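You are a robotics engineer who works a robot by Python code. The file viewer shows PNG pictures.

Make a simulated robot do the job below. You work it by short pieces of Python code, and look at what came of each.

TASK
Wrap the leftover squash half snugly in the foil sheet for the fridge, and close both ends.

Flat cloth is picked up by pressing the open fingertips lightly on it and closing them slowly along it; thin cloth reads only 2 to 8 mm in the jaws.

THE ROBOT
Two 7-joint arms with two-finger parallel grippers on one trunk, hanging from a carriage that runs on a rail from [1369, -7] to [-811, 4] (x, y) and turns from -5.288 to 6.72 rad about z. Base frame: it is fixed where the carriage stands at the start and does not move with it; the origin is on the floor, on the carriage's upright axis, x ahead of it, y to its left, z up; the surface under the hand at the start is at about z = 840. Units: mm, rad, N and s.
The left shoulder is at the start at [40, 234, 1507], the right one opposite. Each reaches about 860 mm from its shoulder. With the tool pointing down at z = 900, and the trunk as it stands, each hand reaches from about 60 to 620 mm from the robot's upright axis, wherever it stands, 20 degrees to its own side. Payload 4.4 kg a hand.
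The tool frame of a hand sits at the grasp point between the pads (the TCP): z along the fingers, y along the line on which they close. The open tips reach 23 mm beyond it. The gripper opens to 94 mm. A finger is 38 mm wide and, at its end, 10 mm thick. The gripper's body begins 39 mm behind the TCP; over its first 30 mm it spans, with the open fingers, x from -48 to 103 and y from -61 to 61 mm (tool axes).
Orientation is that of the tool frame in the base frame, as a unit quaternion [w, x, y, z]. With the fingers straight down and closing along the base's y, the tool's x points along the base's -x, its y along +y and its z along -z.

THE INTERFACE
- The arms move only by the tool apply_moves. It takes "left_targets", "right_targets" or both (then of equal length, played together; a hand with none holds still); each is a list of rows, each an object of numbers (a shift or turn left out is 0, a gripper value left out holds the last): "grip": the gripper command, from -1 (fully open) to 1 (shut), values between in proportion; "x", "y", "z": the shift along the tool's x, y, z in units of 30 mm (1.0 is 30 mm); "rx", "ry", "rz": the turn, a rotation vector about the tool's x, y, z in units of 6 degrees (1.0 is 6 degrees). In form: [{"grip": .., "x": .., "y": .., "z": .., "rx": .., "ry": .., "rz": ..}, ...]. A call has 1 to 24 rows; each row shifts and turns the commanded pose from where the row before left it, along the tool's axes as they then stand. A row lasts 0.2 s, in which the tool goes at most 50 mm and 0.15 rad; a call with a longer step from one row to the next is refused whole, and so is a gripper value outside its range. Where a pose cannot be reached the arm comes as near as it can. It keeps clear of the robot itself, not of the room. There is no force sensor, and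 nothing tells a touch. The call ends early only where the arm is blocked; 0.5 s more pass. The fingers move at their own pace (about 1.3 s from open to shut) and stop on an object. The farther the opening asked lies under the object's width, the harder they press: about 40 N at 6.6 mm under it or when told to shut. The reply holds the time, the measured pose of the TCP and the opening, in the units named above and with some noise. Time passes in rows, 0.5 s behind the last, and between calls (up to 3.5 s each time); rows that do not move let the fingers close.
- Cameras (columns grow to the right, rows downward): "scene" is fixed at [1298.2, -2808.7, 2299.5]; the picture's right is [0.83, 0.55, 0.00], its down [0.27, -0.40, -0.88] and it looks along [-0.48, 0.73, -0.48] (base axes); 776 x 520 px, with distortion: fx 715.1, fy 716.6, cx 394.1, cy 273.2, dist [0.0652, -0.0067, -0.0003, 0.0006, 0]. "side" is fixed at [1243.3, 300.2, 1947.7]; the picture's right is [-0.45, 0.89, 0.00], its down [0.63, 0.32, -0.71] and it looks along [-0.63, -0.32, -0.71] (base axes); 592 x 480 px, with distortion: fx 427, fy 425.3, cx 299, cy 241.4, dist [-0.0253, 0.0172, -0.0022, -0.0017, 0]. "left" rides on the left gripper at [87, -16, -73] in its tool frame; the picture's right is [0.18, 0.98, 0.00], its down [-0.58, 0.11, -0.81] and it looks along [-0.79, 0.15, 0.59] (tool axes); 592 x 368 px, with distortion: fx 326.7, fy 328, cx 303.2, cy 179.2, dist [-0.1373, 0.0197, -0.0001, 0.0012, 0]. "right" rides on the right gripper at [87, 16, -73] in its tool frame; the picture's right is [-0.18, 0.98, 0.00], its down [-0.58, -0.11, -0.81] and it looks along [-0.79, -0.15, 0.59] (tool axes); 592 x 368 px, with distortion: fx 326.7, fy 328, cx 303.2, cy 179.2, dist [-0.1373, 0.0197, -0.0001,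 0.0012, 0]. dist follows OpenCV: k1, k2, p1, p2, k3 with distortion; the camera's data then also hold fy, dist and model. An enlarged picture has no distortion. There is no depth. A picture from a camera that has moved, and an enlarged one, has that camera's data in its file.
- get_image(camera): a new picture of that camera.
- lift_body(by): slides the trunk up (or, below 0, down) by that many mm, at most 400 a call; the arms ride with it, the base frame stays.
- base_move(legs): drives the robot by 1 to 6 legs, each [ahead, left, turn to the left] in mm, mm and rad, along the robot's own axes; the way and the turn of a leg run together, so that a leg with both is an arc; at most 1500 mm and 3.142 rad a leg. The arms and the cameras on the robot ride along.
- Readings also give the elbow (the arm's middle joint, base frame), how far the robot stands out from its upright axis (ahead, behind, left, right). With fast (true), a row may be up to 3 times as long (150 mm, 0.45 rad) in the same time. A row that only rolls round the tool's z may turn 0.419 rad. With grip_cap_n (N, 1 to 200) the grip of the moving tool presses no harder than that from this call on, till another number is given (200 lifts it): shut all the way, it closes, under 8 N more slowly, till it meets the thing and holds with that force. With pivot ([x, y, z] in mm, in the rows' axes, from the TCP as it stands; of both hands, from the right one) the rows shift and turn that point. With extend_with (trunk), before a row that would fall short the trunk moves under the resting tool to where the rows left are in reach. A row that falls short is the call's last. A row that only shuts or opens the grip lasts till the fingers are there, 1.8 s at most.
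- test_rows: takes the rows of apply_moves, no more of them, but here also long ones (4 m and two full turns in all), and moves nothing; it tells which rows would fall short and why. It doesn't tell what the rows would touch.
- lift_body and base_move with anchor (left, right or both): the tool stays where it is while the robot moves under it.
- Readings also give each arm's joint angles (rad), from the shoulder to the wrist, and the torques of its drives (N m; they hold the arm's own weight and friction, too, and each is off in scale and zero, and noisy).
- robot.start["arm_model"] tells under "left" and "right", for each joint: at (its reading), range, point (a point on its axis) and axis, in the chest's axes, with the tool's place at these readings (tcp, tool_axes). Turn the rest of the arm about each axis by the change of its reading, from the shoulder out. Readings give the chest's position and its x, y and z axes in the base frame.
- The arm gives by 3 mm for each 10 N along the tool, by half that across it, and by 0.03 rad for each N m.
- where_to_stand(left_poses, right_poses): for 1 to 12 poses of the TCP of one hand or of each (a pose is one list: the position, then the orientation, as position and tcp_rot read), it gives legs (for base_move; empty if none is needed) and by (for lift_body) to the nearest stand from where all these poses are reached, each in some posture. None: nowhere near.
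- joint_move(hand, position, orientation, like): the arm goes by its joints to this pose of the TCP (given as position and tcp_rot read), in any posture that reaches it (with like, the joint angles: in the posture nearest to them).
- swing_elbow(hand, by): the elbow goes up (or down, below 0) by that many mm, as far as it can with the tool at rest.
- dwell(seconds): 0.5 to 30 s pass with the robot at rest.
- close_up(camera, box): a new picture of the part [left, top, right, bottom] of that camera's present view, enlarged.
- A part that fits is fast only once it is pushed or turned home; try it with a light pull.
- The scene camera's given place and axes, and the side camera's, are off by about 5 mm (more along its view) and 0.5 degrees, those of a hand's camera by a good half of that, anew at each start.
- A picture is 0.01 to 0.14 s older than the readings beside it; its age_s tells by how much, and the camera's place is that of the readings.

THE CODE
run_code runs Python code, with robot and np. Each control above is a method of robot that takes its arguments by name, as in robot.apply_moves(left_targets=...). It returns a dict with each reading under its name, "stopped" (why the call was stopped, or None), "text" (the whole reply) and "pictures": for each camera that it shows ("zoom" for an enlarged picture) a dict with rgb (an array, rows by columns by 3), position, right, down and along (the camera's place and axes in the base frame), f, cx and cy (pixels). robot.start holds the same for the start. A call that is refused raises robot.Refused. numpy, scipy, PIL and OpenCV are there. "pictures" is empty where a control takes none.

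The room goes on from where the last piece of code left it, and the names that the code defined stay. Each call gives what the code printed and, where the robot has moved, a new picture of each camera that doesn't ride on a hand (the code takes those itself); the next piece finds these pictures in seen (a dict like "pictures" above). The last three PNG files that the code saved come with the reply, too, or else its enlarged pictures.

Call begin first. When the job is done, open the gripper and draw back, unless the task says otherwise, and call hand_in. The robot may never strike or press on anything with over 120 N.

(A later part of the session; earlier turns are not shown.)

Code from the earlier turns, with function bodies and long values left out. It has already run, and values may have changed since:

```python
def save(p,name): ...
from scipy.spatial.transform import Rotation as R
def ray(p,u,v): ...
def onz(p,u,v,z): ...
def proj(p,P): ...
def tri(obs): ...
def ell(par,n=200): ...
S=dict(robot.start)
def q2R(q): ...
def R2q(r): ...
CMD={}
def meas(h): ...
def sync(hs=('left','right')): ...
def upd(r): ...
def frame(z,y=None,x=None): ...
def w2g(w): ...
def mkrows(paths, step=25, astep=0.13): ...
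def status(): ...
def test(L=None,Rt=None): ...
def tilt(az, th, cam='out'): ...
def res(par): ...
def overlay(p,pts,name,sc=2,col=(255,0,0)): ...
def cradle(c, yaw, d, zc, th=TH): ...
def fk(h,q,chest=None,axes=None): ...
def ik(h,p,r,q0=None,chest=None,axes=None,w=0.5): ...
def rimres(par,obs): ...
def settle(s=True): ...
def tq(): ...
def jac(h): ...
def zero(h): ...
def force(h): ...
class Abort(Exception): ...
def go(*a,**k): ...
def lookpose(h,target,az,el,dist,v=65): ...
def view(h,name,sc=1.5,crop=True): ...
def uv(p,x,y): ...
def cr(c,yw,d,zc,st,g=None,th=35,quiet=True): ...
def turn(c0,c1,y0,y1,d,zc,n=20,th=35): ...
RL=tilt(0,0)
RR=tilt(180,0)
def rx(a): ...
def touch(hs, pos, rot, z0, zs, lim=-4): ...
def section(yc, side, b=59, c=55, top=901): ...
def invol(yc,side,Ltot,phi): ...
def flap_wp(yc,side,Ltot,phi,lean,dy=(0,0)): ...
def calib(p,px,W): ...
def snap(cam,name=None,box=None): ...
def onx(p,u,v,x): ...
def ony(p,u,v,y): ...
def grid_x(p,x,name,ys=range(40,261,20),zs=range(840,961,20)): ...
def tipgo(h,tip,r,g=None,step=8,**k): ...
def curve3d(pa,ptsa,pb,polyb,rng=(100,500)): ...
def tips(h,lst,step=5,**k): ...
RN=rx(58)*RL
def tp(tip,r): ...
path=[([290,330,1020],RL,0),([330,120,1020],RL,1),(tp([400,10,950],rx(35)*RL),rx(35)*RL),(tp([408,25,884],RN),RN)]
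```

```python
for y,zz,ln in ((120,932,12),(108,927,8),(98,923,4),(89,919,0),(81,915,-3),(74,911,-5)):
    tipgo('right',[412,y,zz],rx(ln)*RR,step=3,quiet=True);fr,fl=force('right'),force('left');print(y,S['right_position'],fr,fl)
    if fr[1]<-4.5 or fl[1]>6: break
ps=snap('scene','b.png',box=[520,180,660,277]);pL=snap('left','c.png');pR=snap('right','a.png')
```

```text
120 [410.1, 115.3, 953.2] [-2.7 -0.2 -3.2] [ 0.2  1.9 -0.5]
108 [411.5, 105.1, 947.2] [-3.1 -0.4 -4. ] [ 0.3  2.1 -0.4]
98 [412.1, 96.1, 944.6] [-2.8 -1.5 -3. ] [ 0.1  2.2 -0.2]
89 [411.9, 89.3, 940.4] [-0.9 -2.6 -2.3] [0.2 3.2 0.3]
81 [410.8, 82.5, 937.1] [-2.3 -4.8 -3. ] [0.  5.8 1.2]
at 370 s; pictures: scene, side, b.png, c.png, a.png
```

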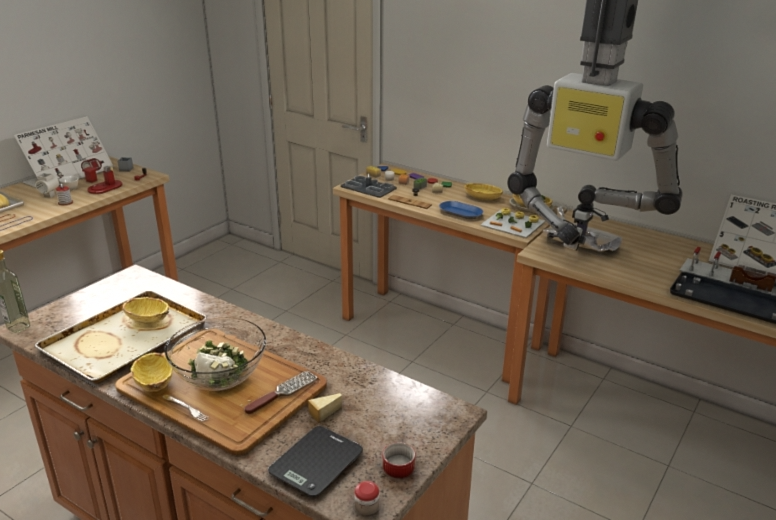

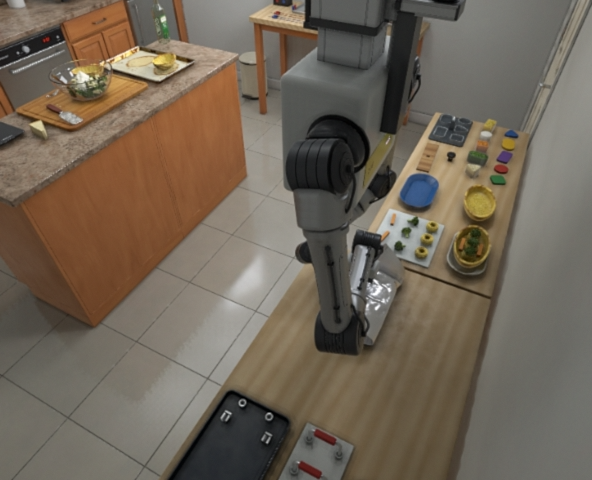

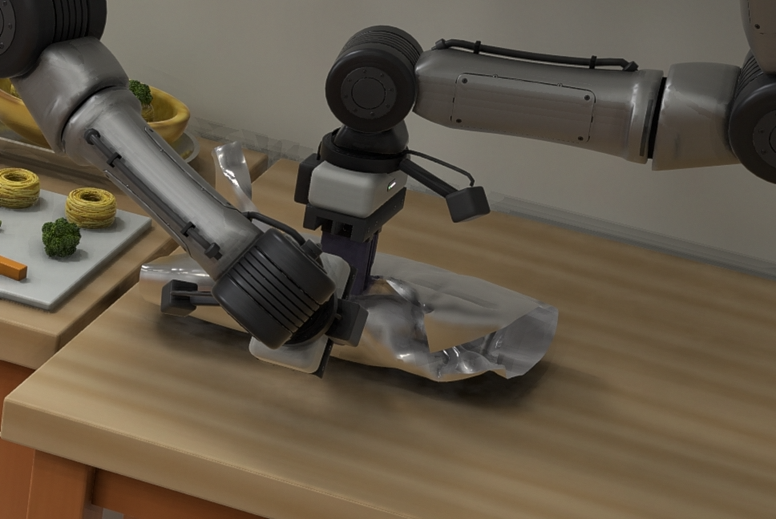

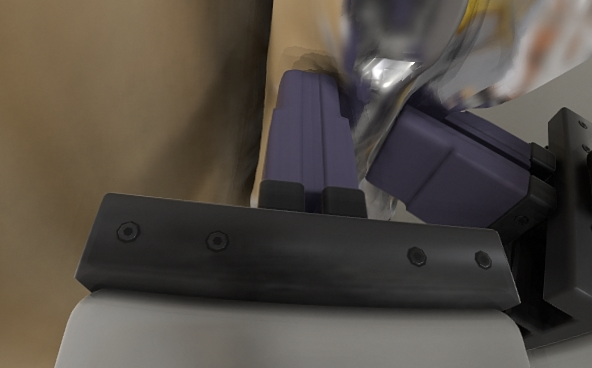

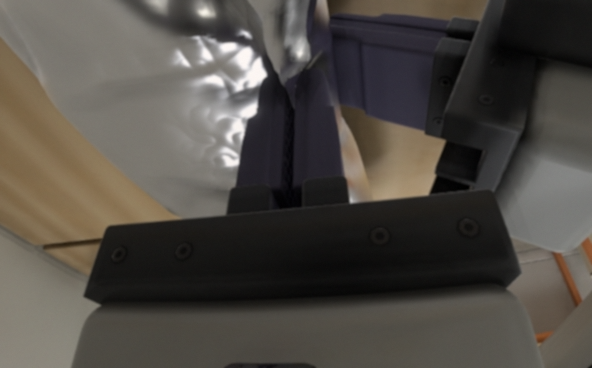

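```python
tipgo('right',[412,84,910],rx(-3)*RR,step=2,quiet=True);print(force('right'),force('left'))
tips('left',[([409,55,882],RN),([400,15,895],RN),([330,-10,960],rx(35)*RL)],step=10,quiet=True);print(force('right'),S['right_position'])
lkL=lookpose('left',[280,130,895],5,20,260,v=80);print(lkL[0])
go(L=[([220,40,1020],tilt(15,15),-1),lkL],step=20);settle(False)
pL=view('left','a.png',2);grid_x(pL,250,'a.png',zs=range(840,1001,20));ps=snap('scene','b.png',box=[520,180,660,277])
```

```text
[-2.4 -1.4 -2.7] [ 0.5  4.6 -0.1]
[-2.4 -1.  -4.1] [410.6, 86.1, 930.8]
[149.6 123.5 970.8]
left [148.1 122.9 971.6] err [-1.5 -0.6  0.8] ang 0.3 w 93.6 elb [-162.1, 112.5, 1347.3] q [ 0.6   1.2  -2.02  2.09  0.3  -0.26 -0.08]
right [410.7  85.9 930.8] err [-1.3  0.7 -2.2] ang 0.4 w 1.7 elb [732.4, 143.1, 1134.0] q [ 0.3   0.31 -1.75  1.89  0.29 -1.53  0.18]
at 379 s; pictures: scene, side, a.png, g.png, b.png
```

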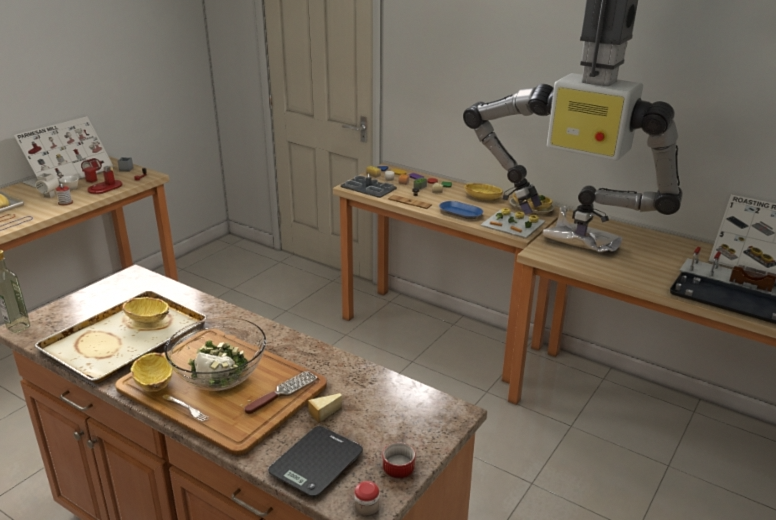

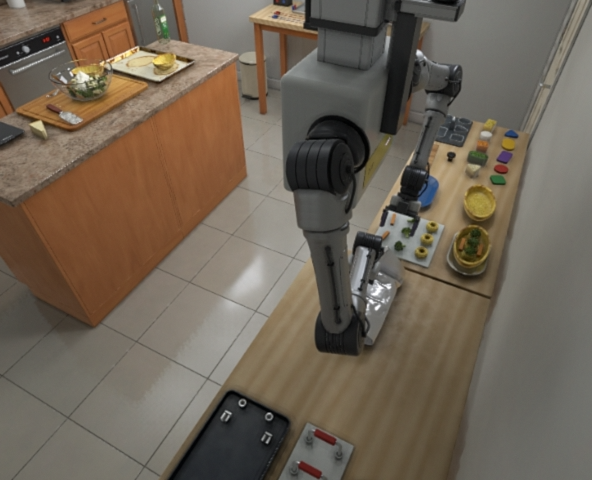

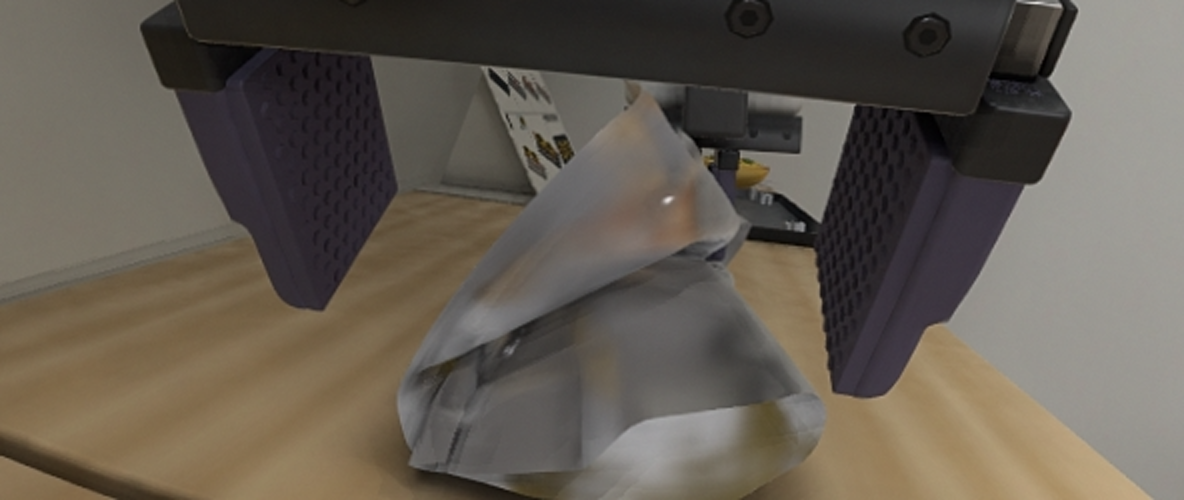

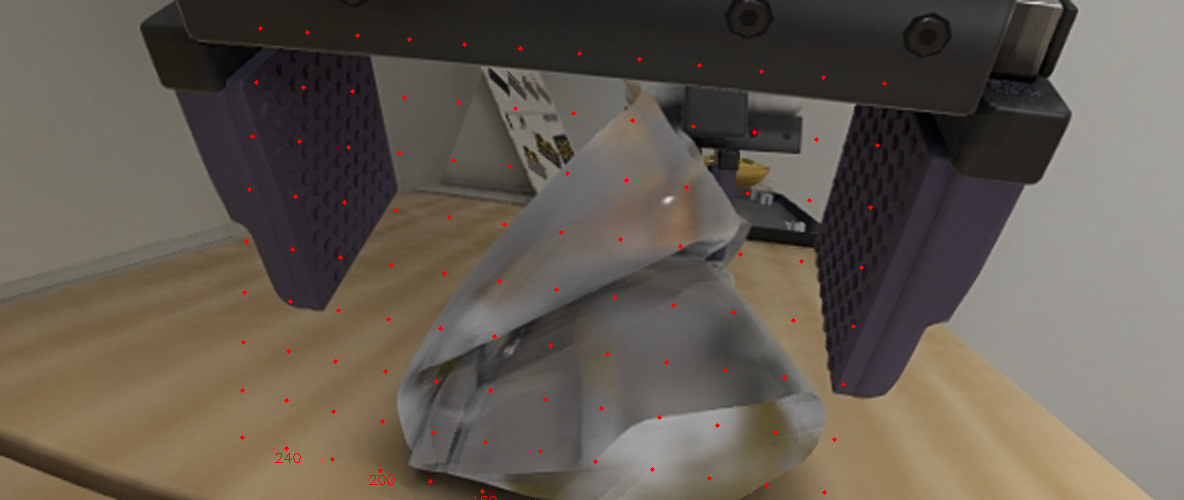

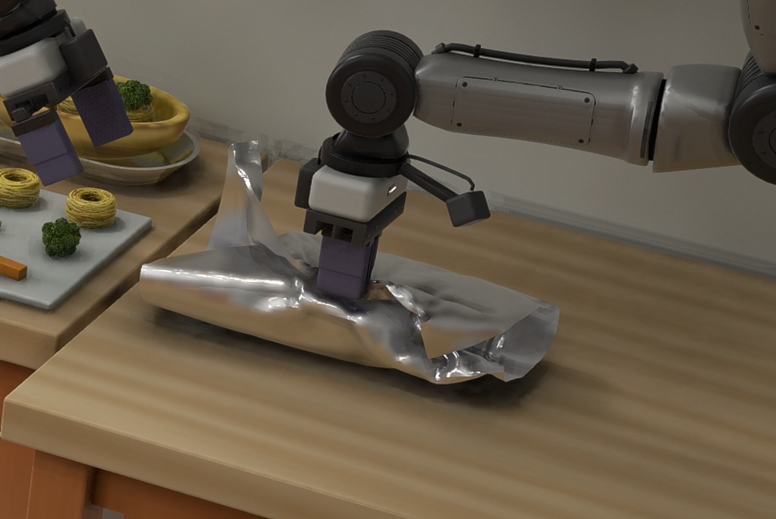

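```python
print(tri([(pL,*uv(pL,640,85)),(ps,247,143)]),tri([(pL,*uv(pL,745,222)),(ps,250,243)]))
pL2=pL
lk=lookpose('left',[300,130,930],-35,30,250,v=75);print(lk[0])
go(L=[lk],step=20,quiet=True);settle(False)
pL=view('left','a.png',2);pd=snap('side','c.png',box=[330,225,440,335])
```

```text
(array([298.9, 122.7, 997. ]), [4.0, 4.0]) (array([332.2,  69. , 937.8]), [0.1, 0.1])
[ 215.6  194.7 1023.9]
at 381 s; pictures: scene, side, a.png, c.png
```

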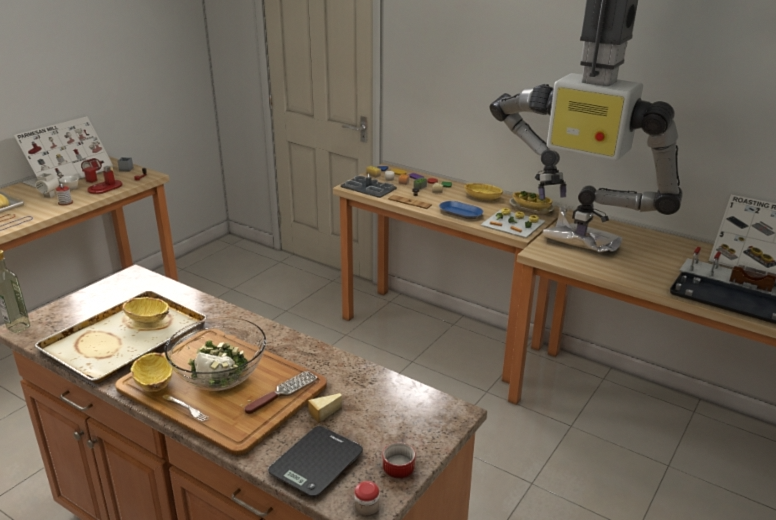

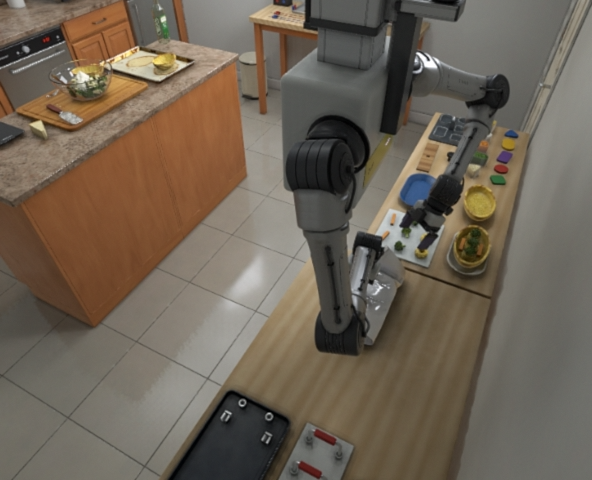

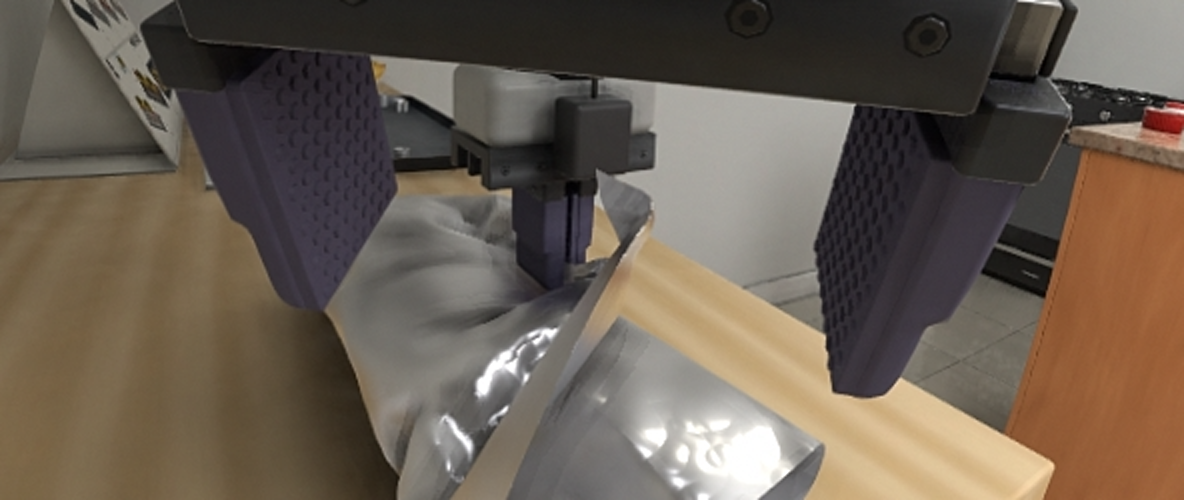

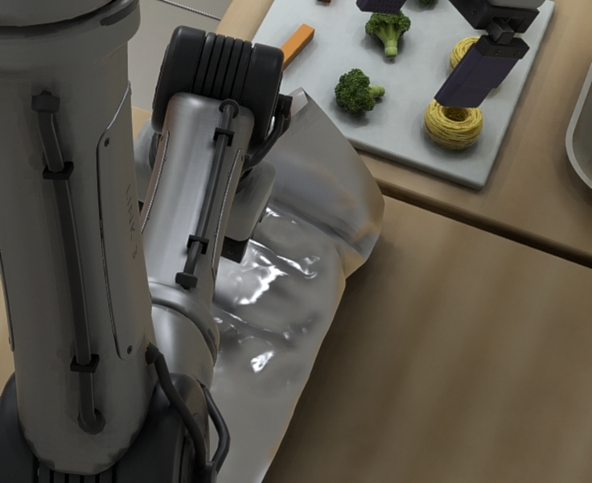

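```python
print(tri([(pL,*uv(pL,652,208)),(pL2,*uv(pL2,642,88))]),tri([(pL,*uv(pL,597,170)),(pL2,*uv(pL2,627,82))]))
zt=np.array([.42,.30,-.86]);RG=frame(zt,y=[.5,.71,.5])
if RG.apply([1,0,0])[0]>0: RG=frame(zt,y=[-.5,-.71,-.5])
print(RG.as_matrix().round(2))
G=np.array([301,126,975.])
path=[(tp(G-70*RG.apply([0,0,1]),RG),RG,w2g(56)),(tp(G,RG),RG)]
test(L=path);print(ik('left',*path[-1][:2]))
go(L=path,step=12);pL=snap('left','a.png');ps=snap('scene','b.png',box=[520,170,660,267])
```

```text
(array([279.8, 120. , 990.3]), [1.5, 1.5]) (array([305.2, 126.7, 994.8]), [0.6, 0.6])
[[-0.76  0.5   0.42]
 [ 0.64  0.71  0.3 ]
 [-0.15  0.49 -0.86]]
every row is in reach
(array([ 0.48,  0.82, -2.02,  2.26, -0.34, -1.04, -0.21]), 0.0, array([ -78.,  148., 1235.]))
left [291.1 117.9 995.3] err [-0.3 -1.2  0.6] ang 0.2 w 55.8 elb [-78.5, 143.8, 1234.8] q [ 0.47  0.82 -2.02  2.26 -0.34 -1.04 -0.22]
right [410.4  86.  931. ] err [-1.6  0.8 -2. ] ang 0.4 w 1.7 elb [731.2, 144.9, 1135.4] q [ 0.3   0.31 -1.75  1.89  0.29 -1.53  0.18]
at 385 s; pictures: scene, side, a.png, b.png
```

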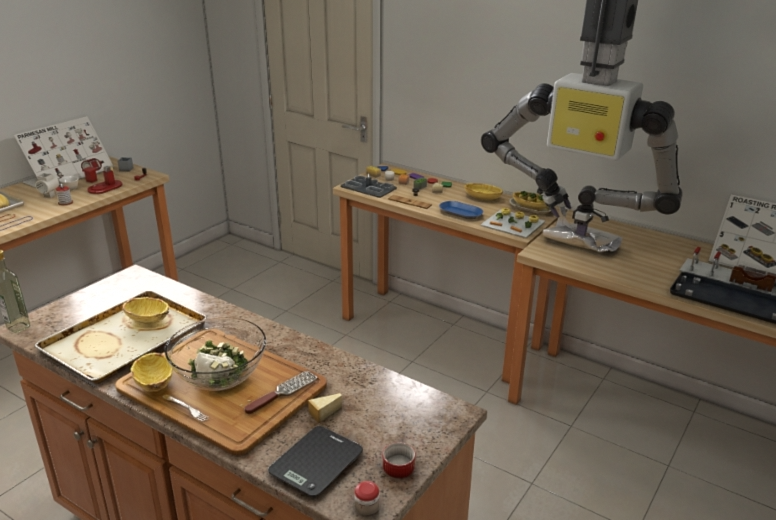

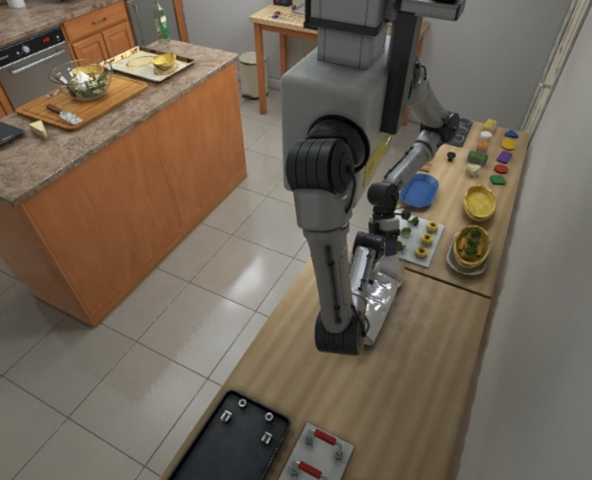

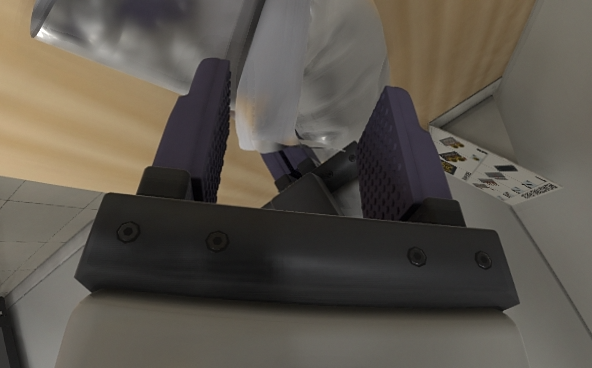

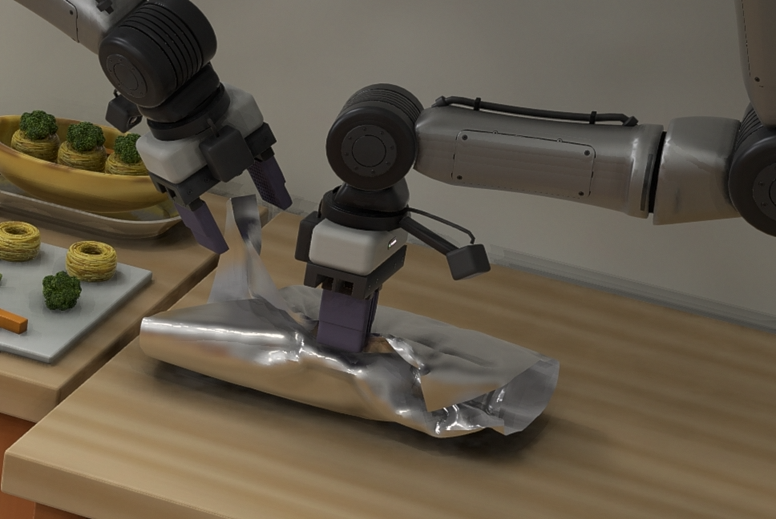

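```python
G2=G-8*RG.apply([0,1,0])
tips('left',[(G2,RG)],quiet=True);go(L=[(None,None,1)],quiet=True);print(S['left_grip_width'])
e=np.array([.8,-.565,.18]);e/=np.linalg.norm(e);F=np.array([328,135,902.]);F=F+e*((G2-F)@e)
lst=[]
for a in (15,30,45,60,70):
    q=R.from_rotvec(e*np.radians(a));lst.append((F+q.apply(G2-F),R.from_rotvec(e*np.radians(a*.35))*RG));print(lst[-1][0].round())
zero('left')
tips('left',lst,step=6);print(force('left'))
pL=snap('left','a.png');ps=snap('scene','b.png',box=[515,185,645,272]);pd=snap('side','c.png',box=[320,235,440,355])
```

```text
1.8
[288. 105. 961.]
[282.  92. 947.]
[279.  82. 930.]
[279.  76. 911.]
[281.  74. 898.]
left [268.8  61.  911.4] err [0.8 0.4 0.5] ang 0.2 w 1.8 elb [-65.3, 57.8, 1201.2] q [ 0.13  0.78 -1.96  1.79 -1.32 -0.95  0.42]
right [410.8  85.9 931. ] err [-1.2  0.7 -2. ] ang 0.4 w 1.7 elb [730.8, 142.5, 1135.7] q [ 0.3   0.31 -1.75  1.89  0.29 -1.53  0.18]
[-2.3 -6.3 -0.5]
at 394 s; pictures: scene, side, a.png, b.png, c.png
```

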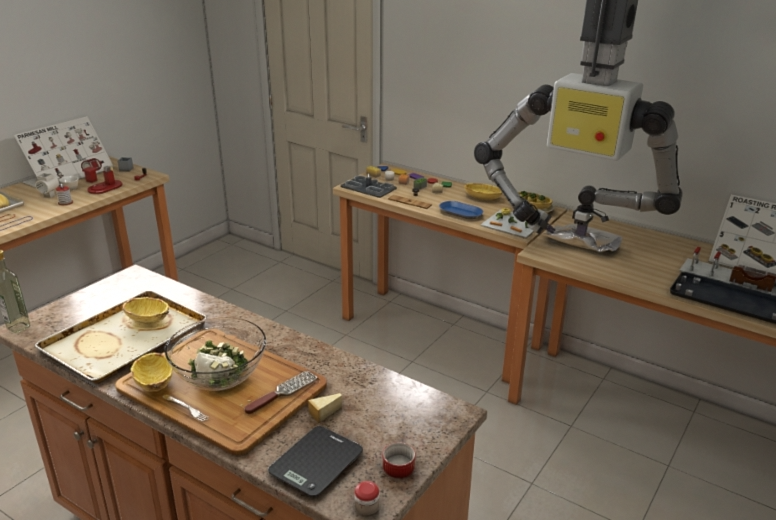

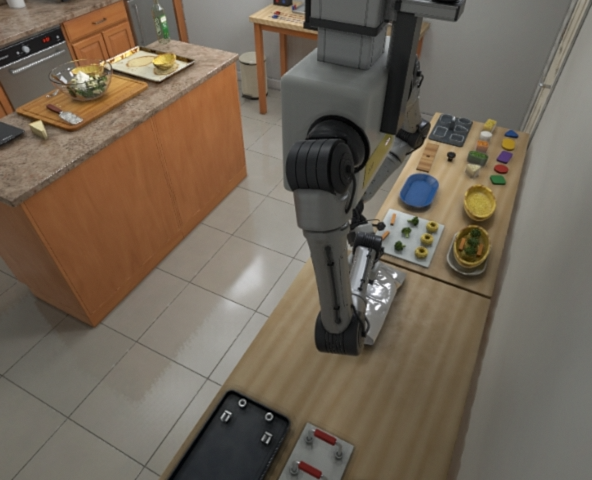

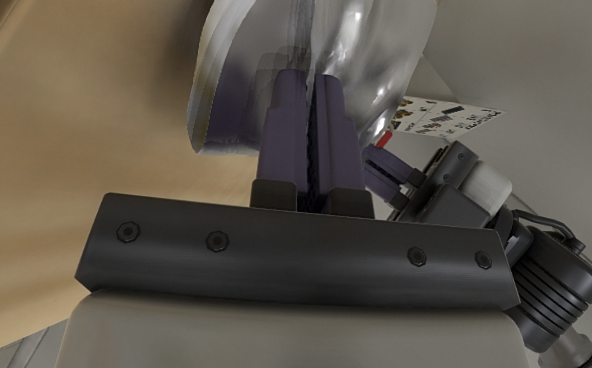

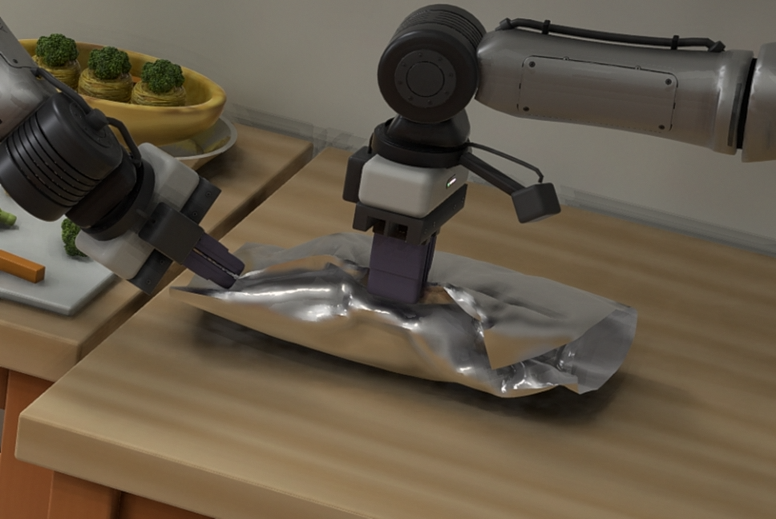

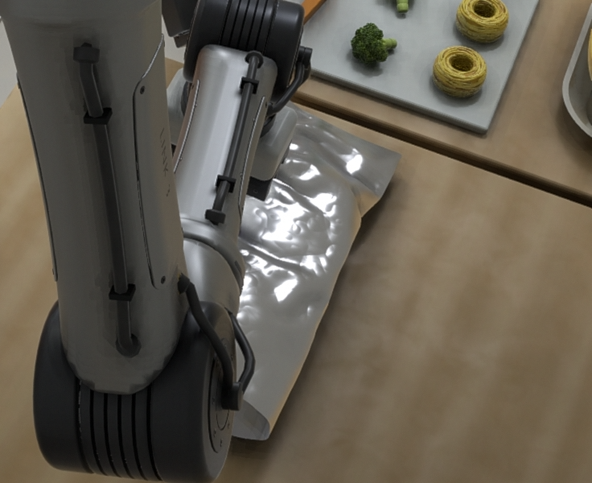

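```python
r_=CMD['left'][1];t_=CMD['left'][0]+r_.apply([0,0,23])
tips('left',[(t_+[0,-2,-12],r_)],step=4,quiet=True)
go(L=[(None,None,w2g(14))],quiet=True)
p_=CMD['left'][0]
go(L=[(p_-35*r_.apply([0,0,1]),r_),(p_-45*r_.apply([0,0,1])+[-20,10,30],r_)],step=10,quiet=True)
lkL=lookpose('left',[265,125,875],0,17,235,v=85);print(lkL[0])
go(L=[(lkL[0]+[10,0,25],lkL[1],-1),lkL],step=20);settle(False)
pL=view('left','a.png',2);grid_x(pL,250,'a.png');ps=snap('scene','b.png',box=[525,195,645,275])
```

```text
[154.5 129.8 934.9]
left [152.6 129.3 937. ] err [-1.9 -0.5  2.1] ang 0.3 w 93.7 elb [-133.2, 165.4, 1325.5] q [ 0.8   1.05 -2.29  1.94 -0.13 -0.13  0.39]
right [410.7  86.1 930.9] err [-1.3  0.9 -2.1] ang 0.4 w 1.7 elb [730.7, 142.3, 1133.7] q [ 0.3   0.31 -1.75  1.89  0.29 -1.53  0.18]
at 401 s; pictures: scene, side, a.png, g.png, b.png
```

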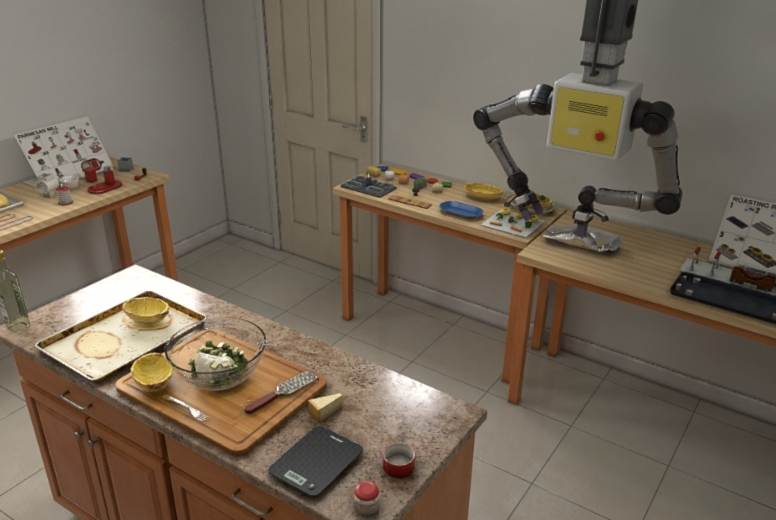

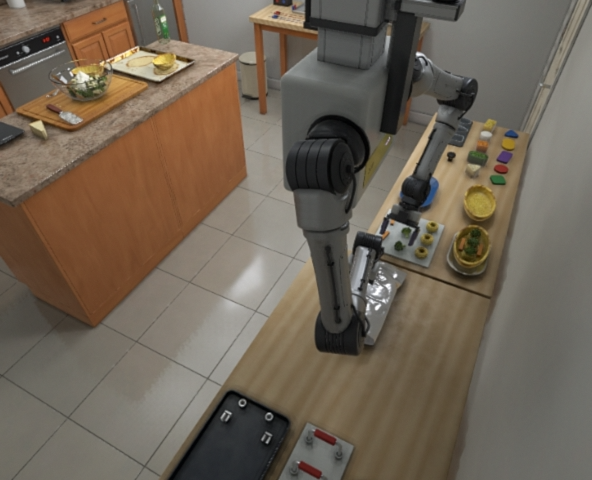

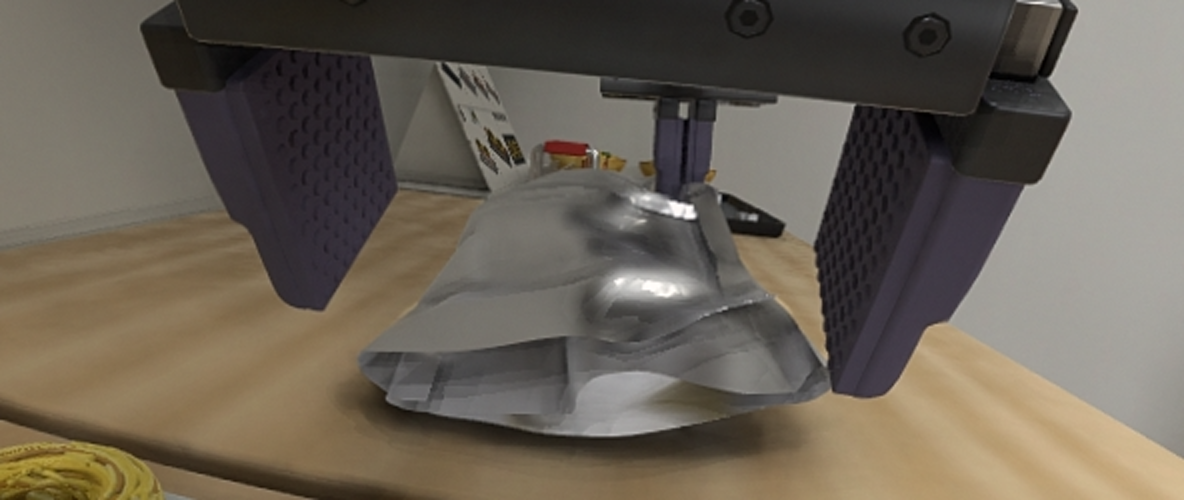

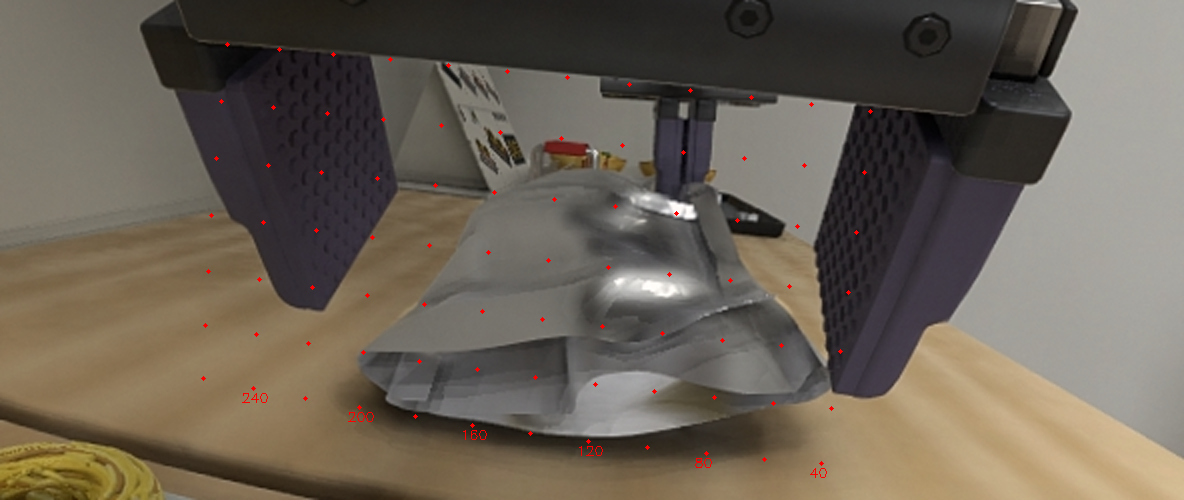

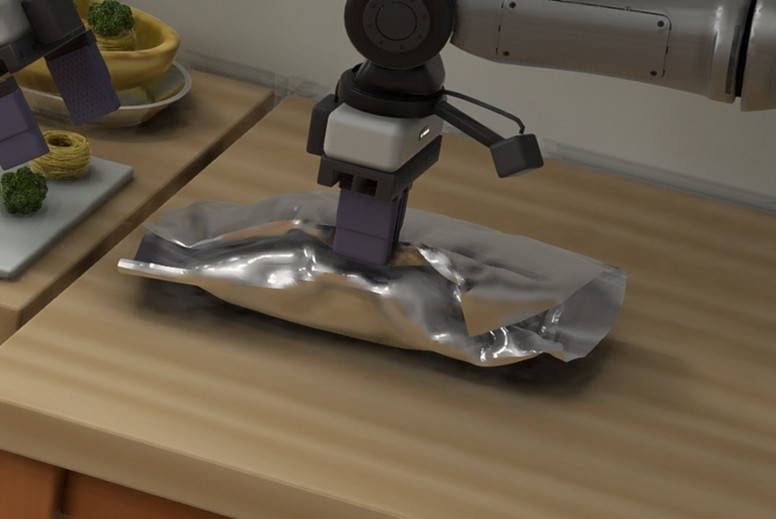

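```python
RE=tilt(0,55,'r')
path=[([190,90,965],tilt(0,45,'r'),w2g(64)),([222,62,910],RE)]
test(L=path+[([262,62,890],RE),([280,122,905],RE),([310,122,925],tilt(0,0,'r'))])
go(L=path,step=15);settle(False)
go(L=[([228,62,891],RE)],step=5)
pL=snap('left','a.png');ps=snap('scene','b.png',box=[505,195,625,275])
```

```text
every row is in reach
left [220.6  60.9 910.3] err [-1.4 -1.1  0.3] ang 0.1 w 63.6 elb [-114.6, 83.2, 1257.3] q [ 0.25  0.97 -1.84  1.77  0.52  0.2   1.16]
right [410.5  86.1 931. ] err [-1.5  0.9 -2. ] ang 0.4 w 1.7 elb [730.7, 142.3, 1133.7] q [ 0.3   0.31 -1.75  1.89  0.29 -1.53  0.18]
left [229.1  62.1 891.5] err [1.1 0.1 0.5] ang 0.2 w 63.6 elb [-103.7, 82.4, 1242.6] q [ 0.23  0.92 -1.82  1.7   0.46  0.22  1.22]
right [410.7  86.2 931. ] err [-1.3  1.  -2. ] ang 0.4 w 1.7 elb [730.7, 142.3, 1133.7] q [ 0.3   0.31 -1.75  1.89  0.29 -1.53  0.18]
at 407 s; pictures: scene, side, a.png, b.png
```

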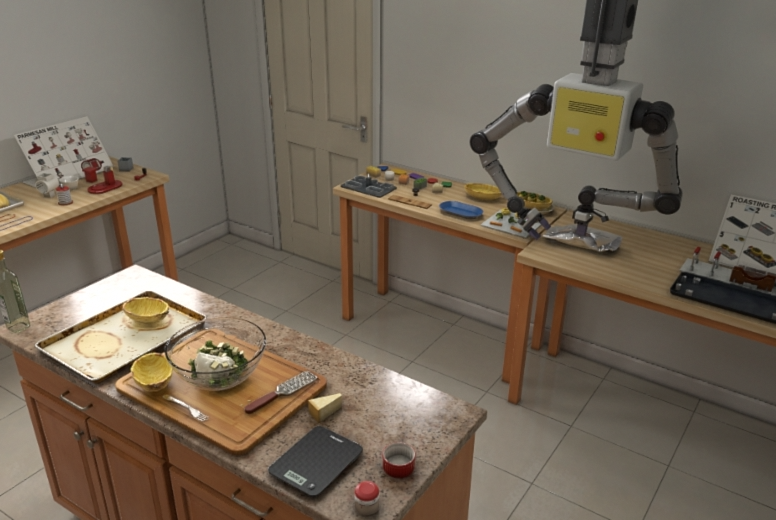

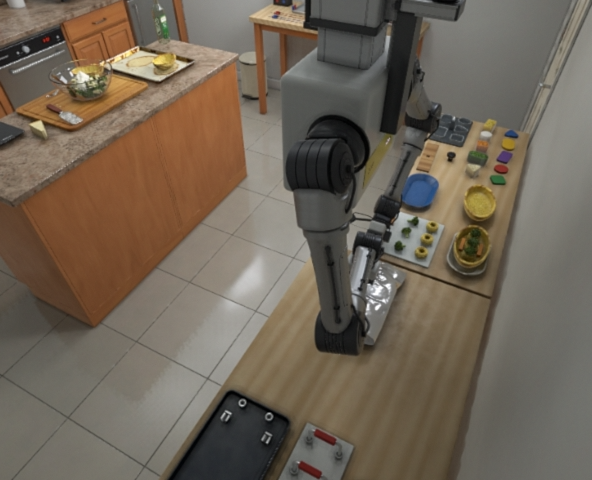

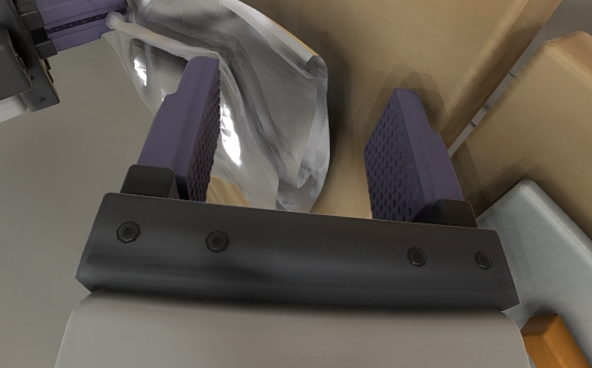

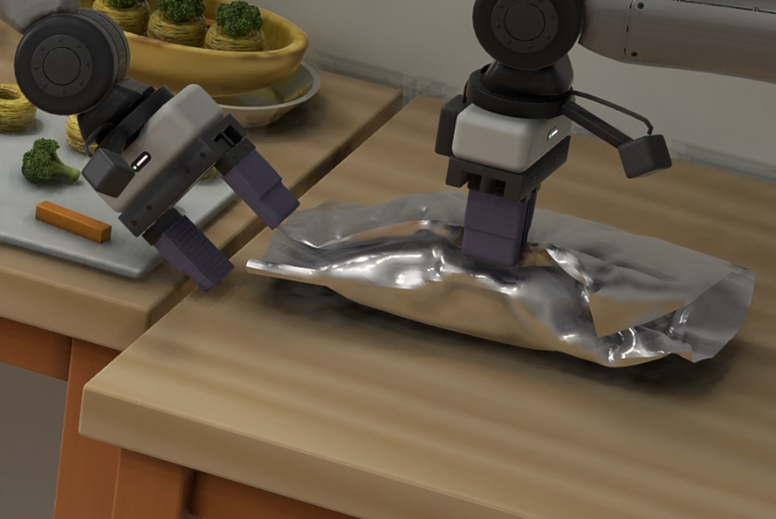

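```python
go(L=[([270,62,890.5],RE)],step=6,quiet=True)
pL=snap('left','a.png')
go(L=[([276,66,904],RE),([280,122,904],RE)],step=6,quiet=True)
pL=snap('left','c.png');ps=snap('scene','b.png',box=[515,195,635,275])
```

```text
at 412 s; pictures: scene, side, a.png, c.png, b.png
```

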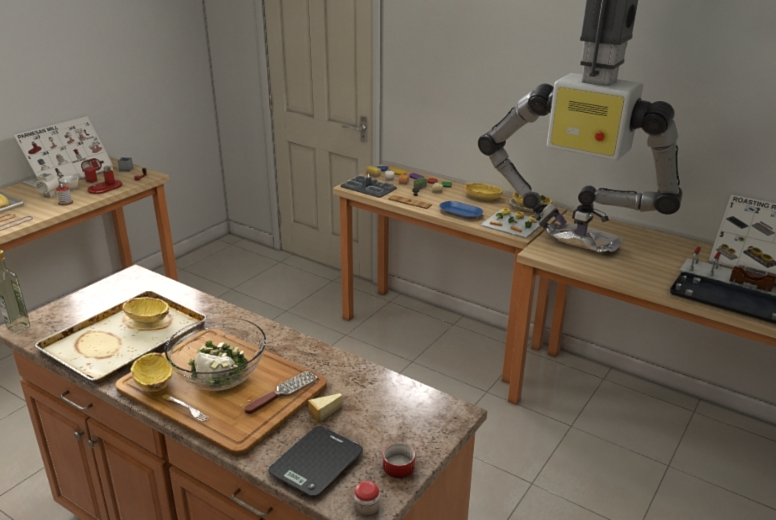

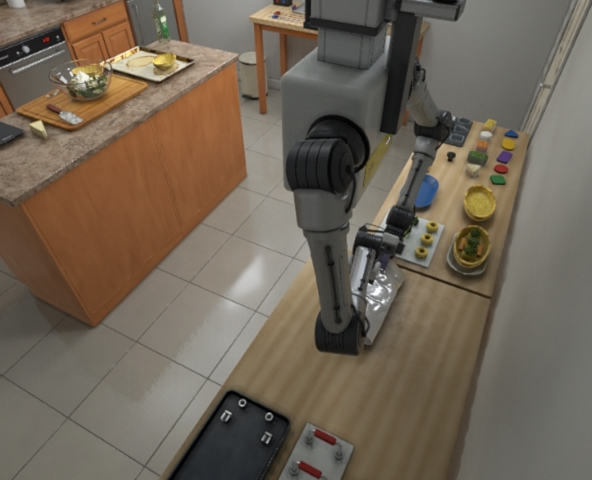

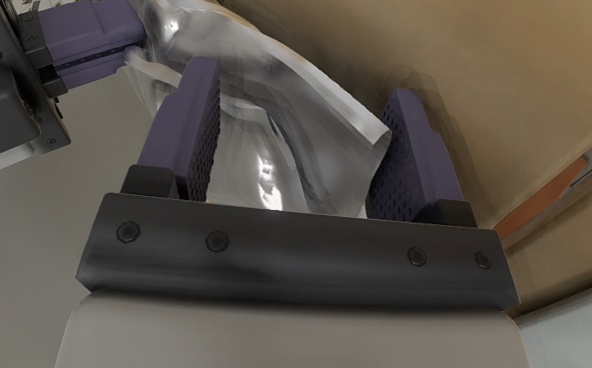

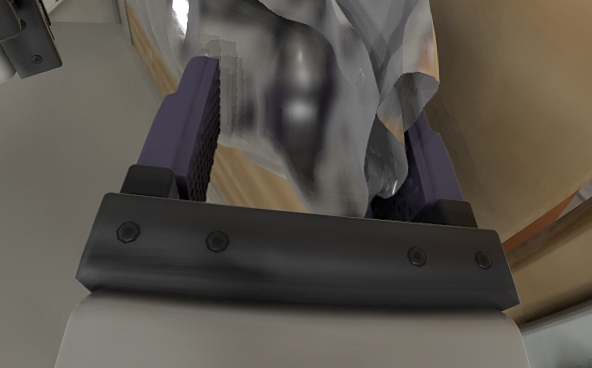

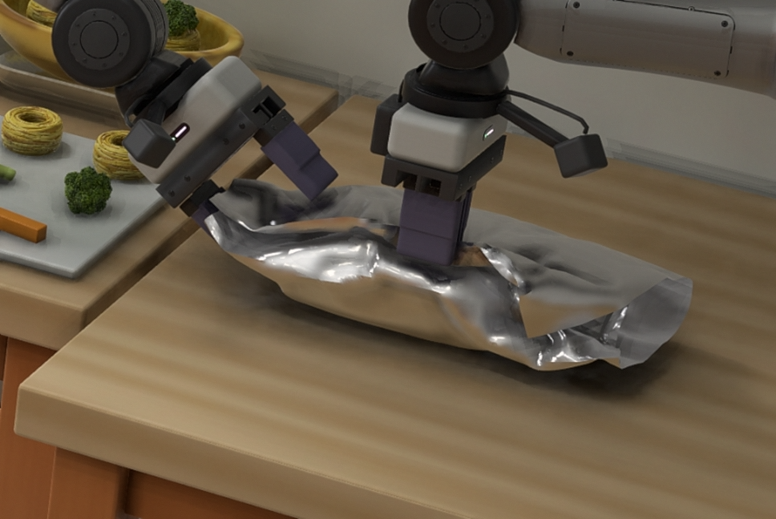

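```python
go(L=[([283,124,902],RE,w2g(4),10),(None,None,None,1)],quiet=True,grip_cap_n=40)
go(L=[(None,None,1)],quiet=True);print(S['left_grip_width'],force('right'))
pL=snap('left','c.png');ps=snap('scene','b.png',box=[515,195,635,275]);pR=snap('right','a.png')
```

```text
2.0 [-1.9 -0.3 -3.6]
at 419 s; pictures: scene, side, c.png, b.png, a.png
```

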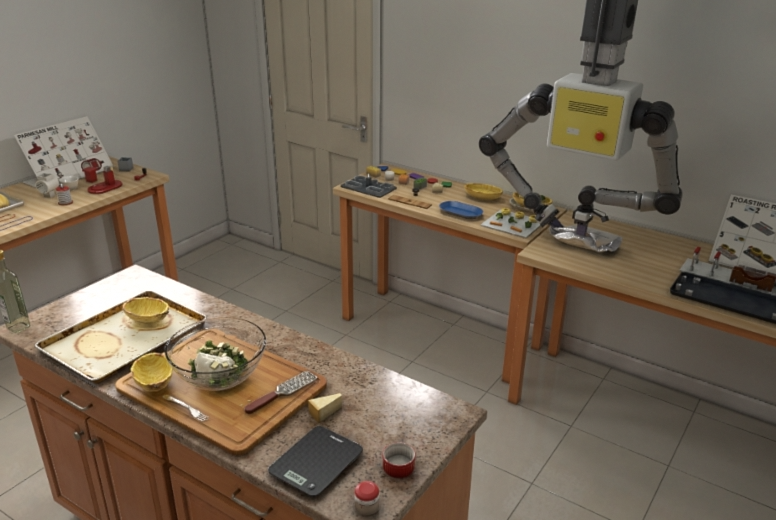

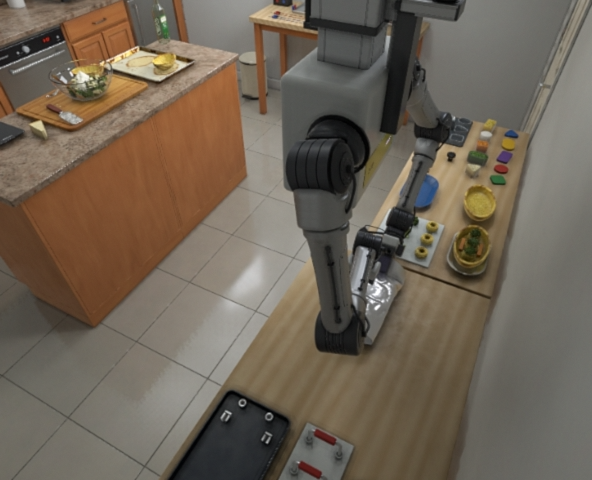

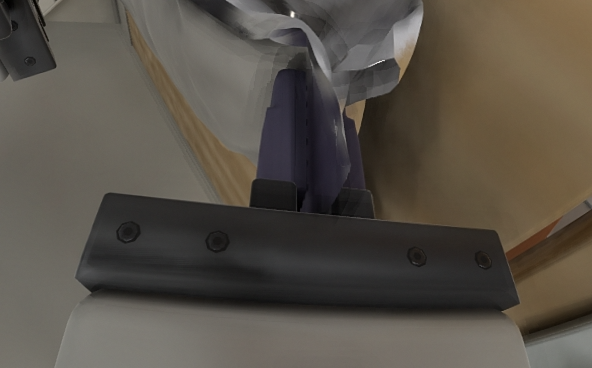

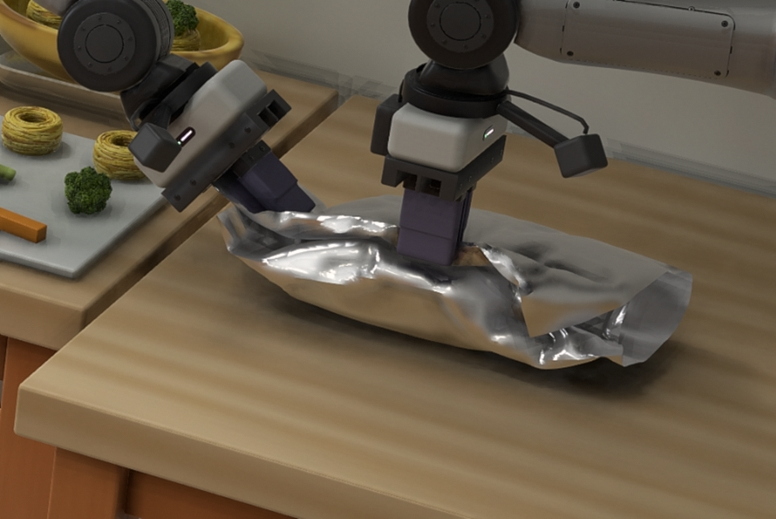

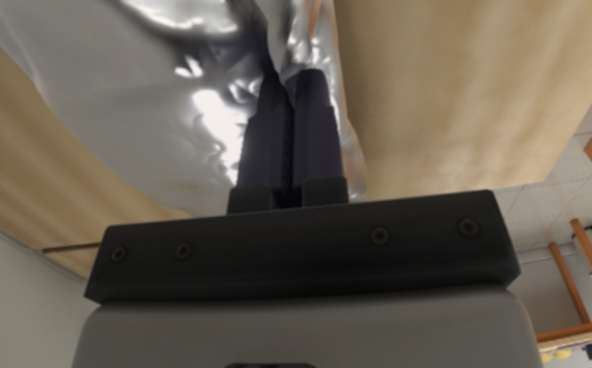

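```python
zero('left')
for tip,th in (([307,124,893],42),([313,125,897],28),([318,126,901],15)):
    tipgo('left',tip,tilt(0,th,'r'),step=3,astep=.05,quiet=True);print(th,force('left'),force('right'))
pL=snap('left','c.png');ps=snap('scene','b.png',box=[520,190,640,270]);pd=snap('side','a.png',box=[320,235,440,355])
```

```text
42 [-0.  -1.6  3.7] [-1.1 -0.8 -1.6]
28 [ 3.1 -1.5  1.3] [-0.  -1.3 -0.7]
15 [ 5.7 -1.   0.6] [-1.4 -0.3 -2.2]
at 423 s; pictures: scene, side, c.png, b.png, a.png
```

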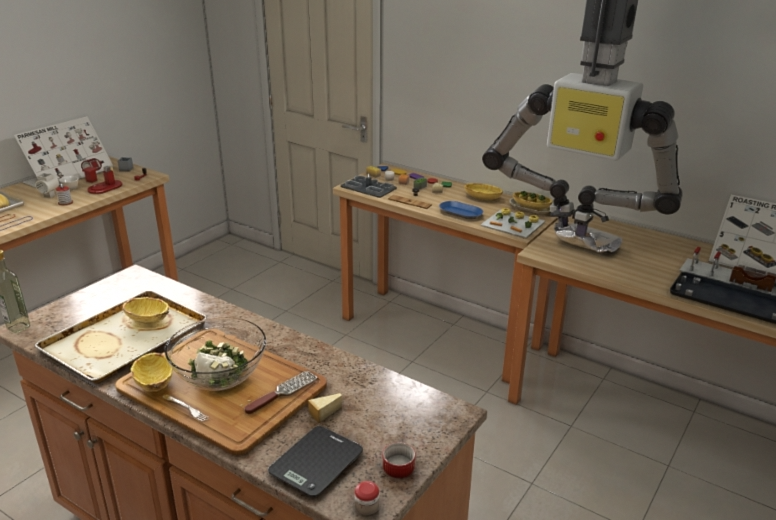

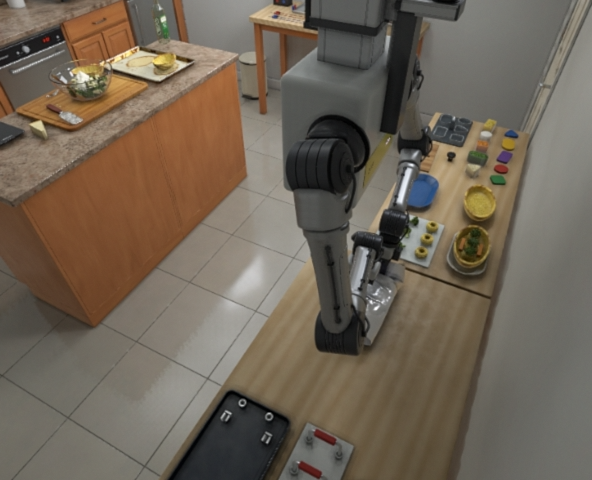

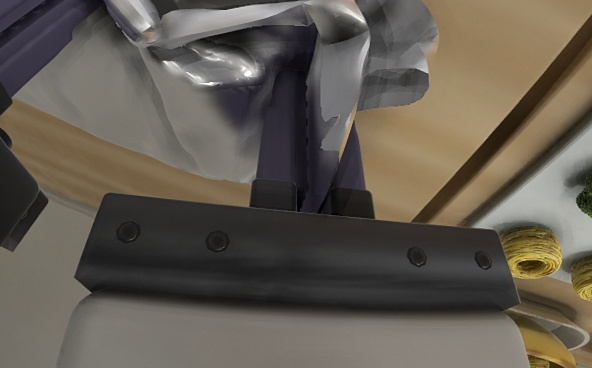

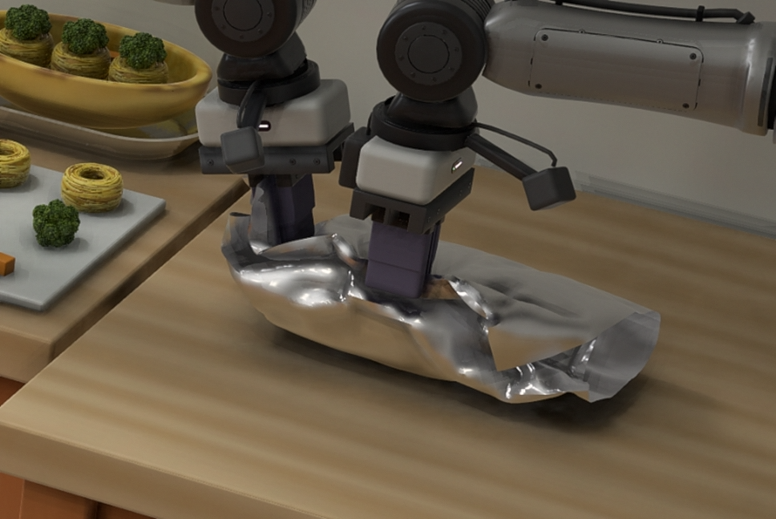

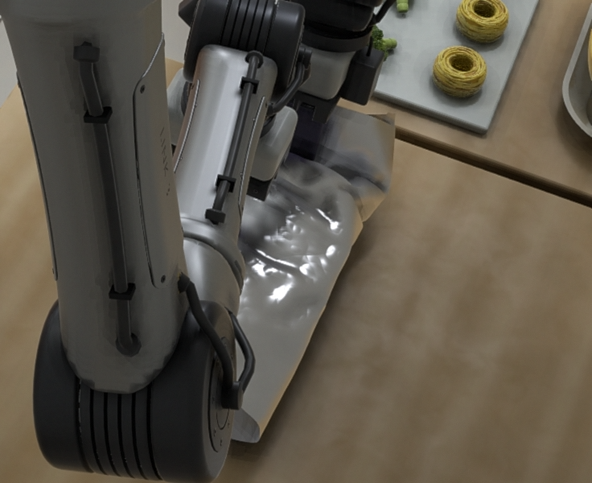

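```python
go(L=[(None,None,w2g(12))],quiet=True)
p_,r_=CMD['left']
go(L=[(p_-62*r_.apply([0,0,1])+[-3,0,0],r_),([230,110,1010],tilt(0,25,'r'))],step=10,quiet=True)
lkL=lookpose('left',[295,125,890],0,22,250,v=85);print(lkL[0])
go(L=[(lkL[0],lkL[1],-1)],step=20);settle(False)
pL=view('left','a.png',2);ps=snap('scene','b.png',box=[525,195,645,275]);pd=snap('side','c.png',box=[330,235,430,335])
```

```text
[176.3 129.6 965. ]
left [176.3 129.6 966. ] err [0. 0. 1.] ang 0.4 w 94.3 elb [-146.2, 142.4, 1325.7] q [ 0.69  1.1  -2.09  2.1   0.33 -0.38 -0.1 ]
right [410.6  86.2 930.9] err [-1.4  1.  -2.1] ang 0.4 w 1.7 elb [726.4, 143.7, 1134.8] q [ 0.3   0.31 -1.75  1.9   0.29 -1.53  0.18]
at 432 s; pictures: scene, side, a.png, b.png, c.png
```

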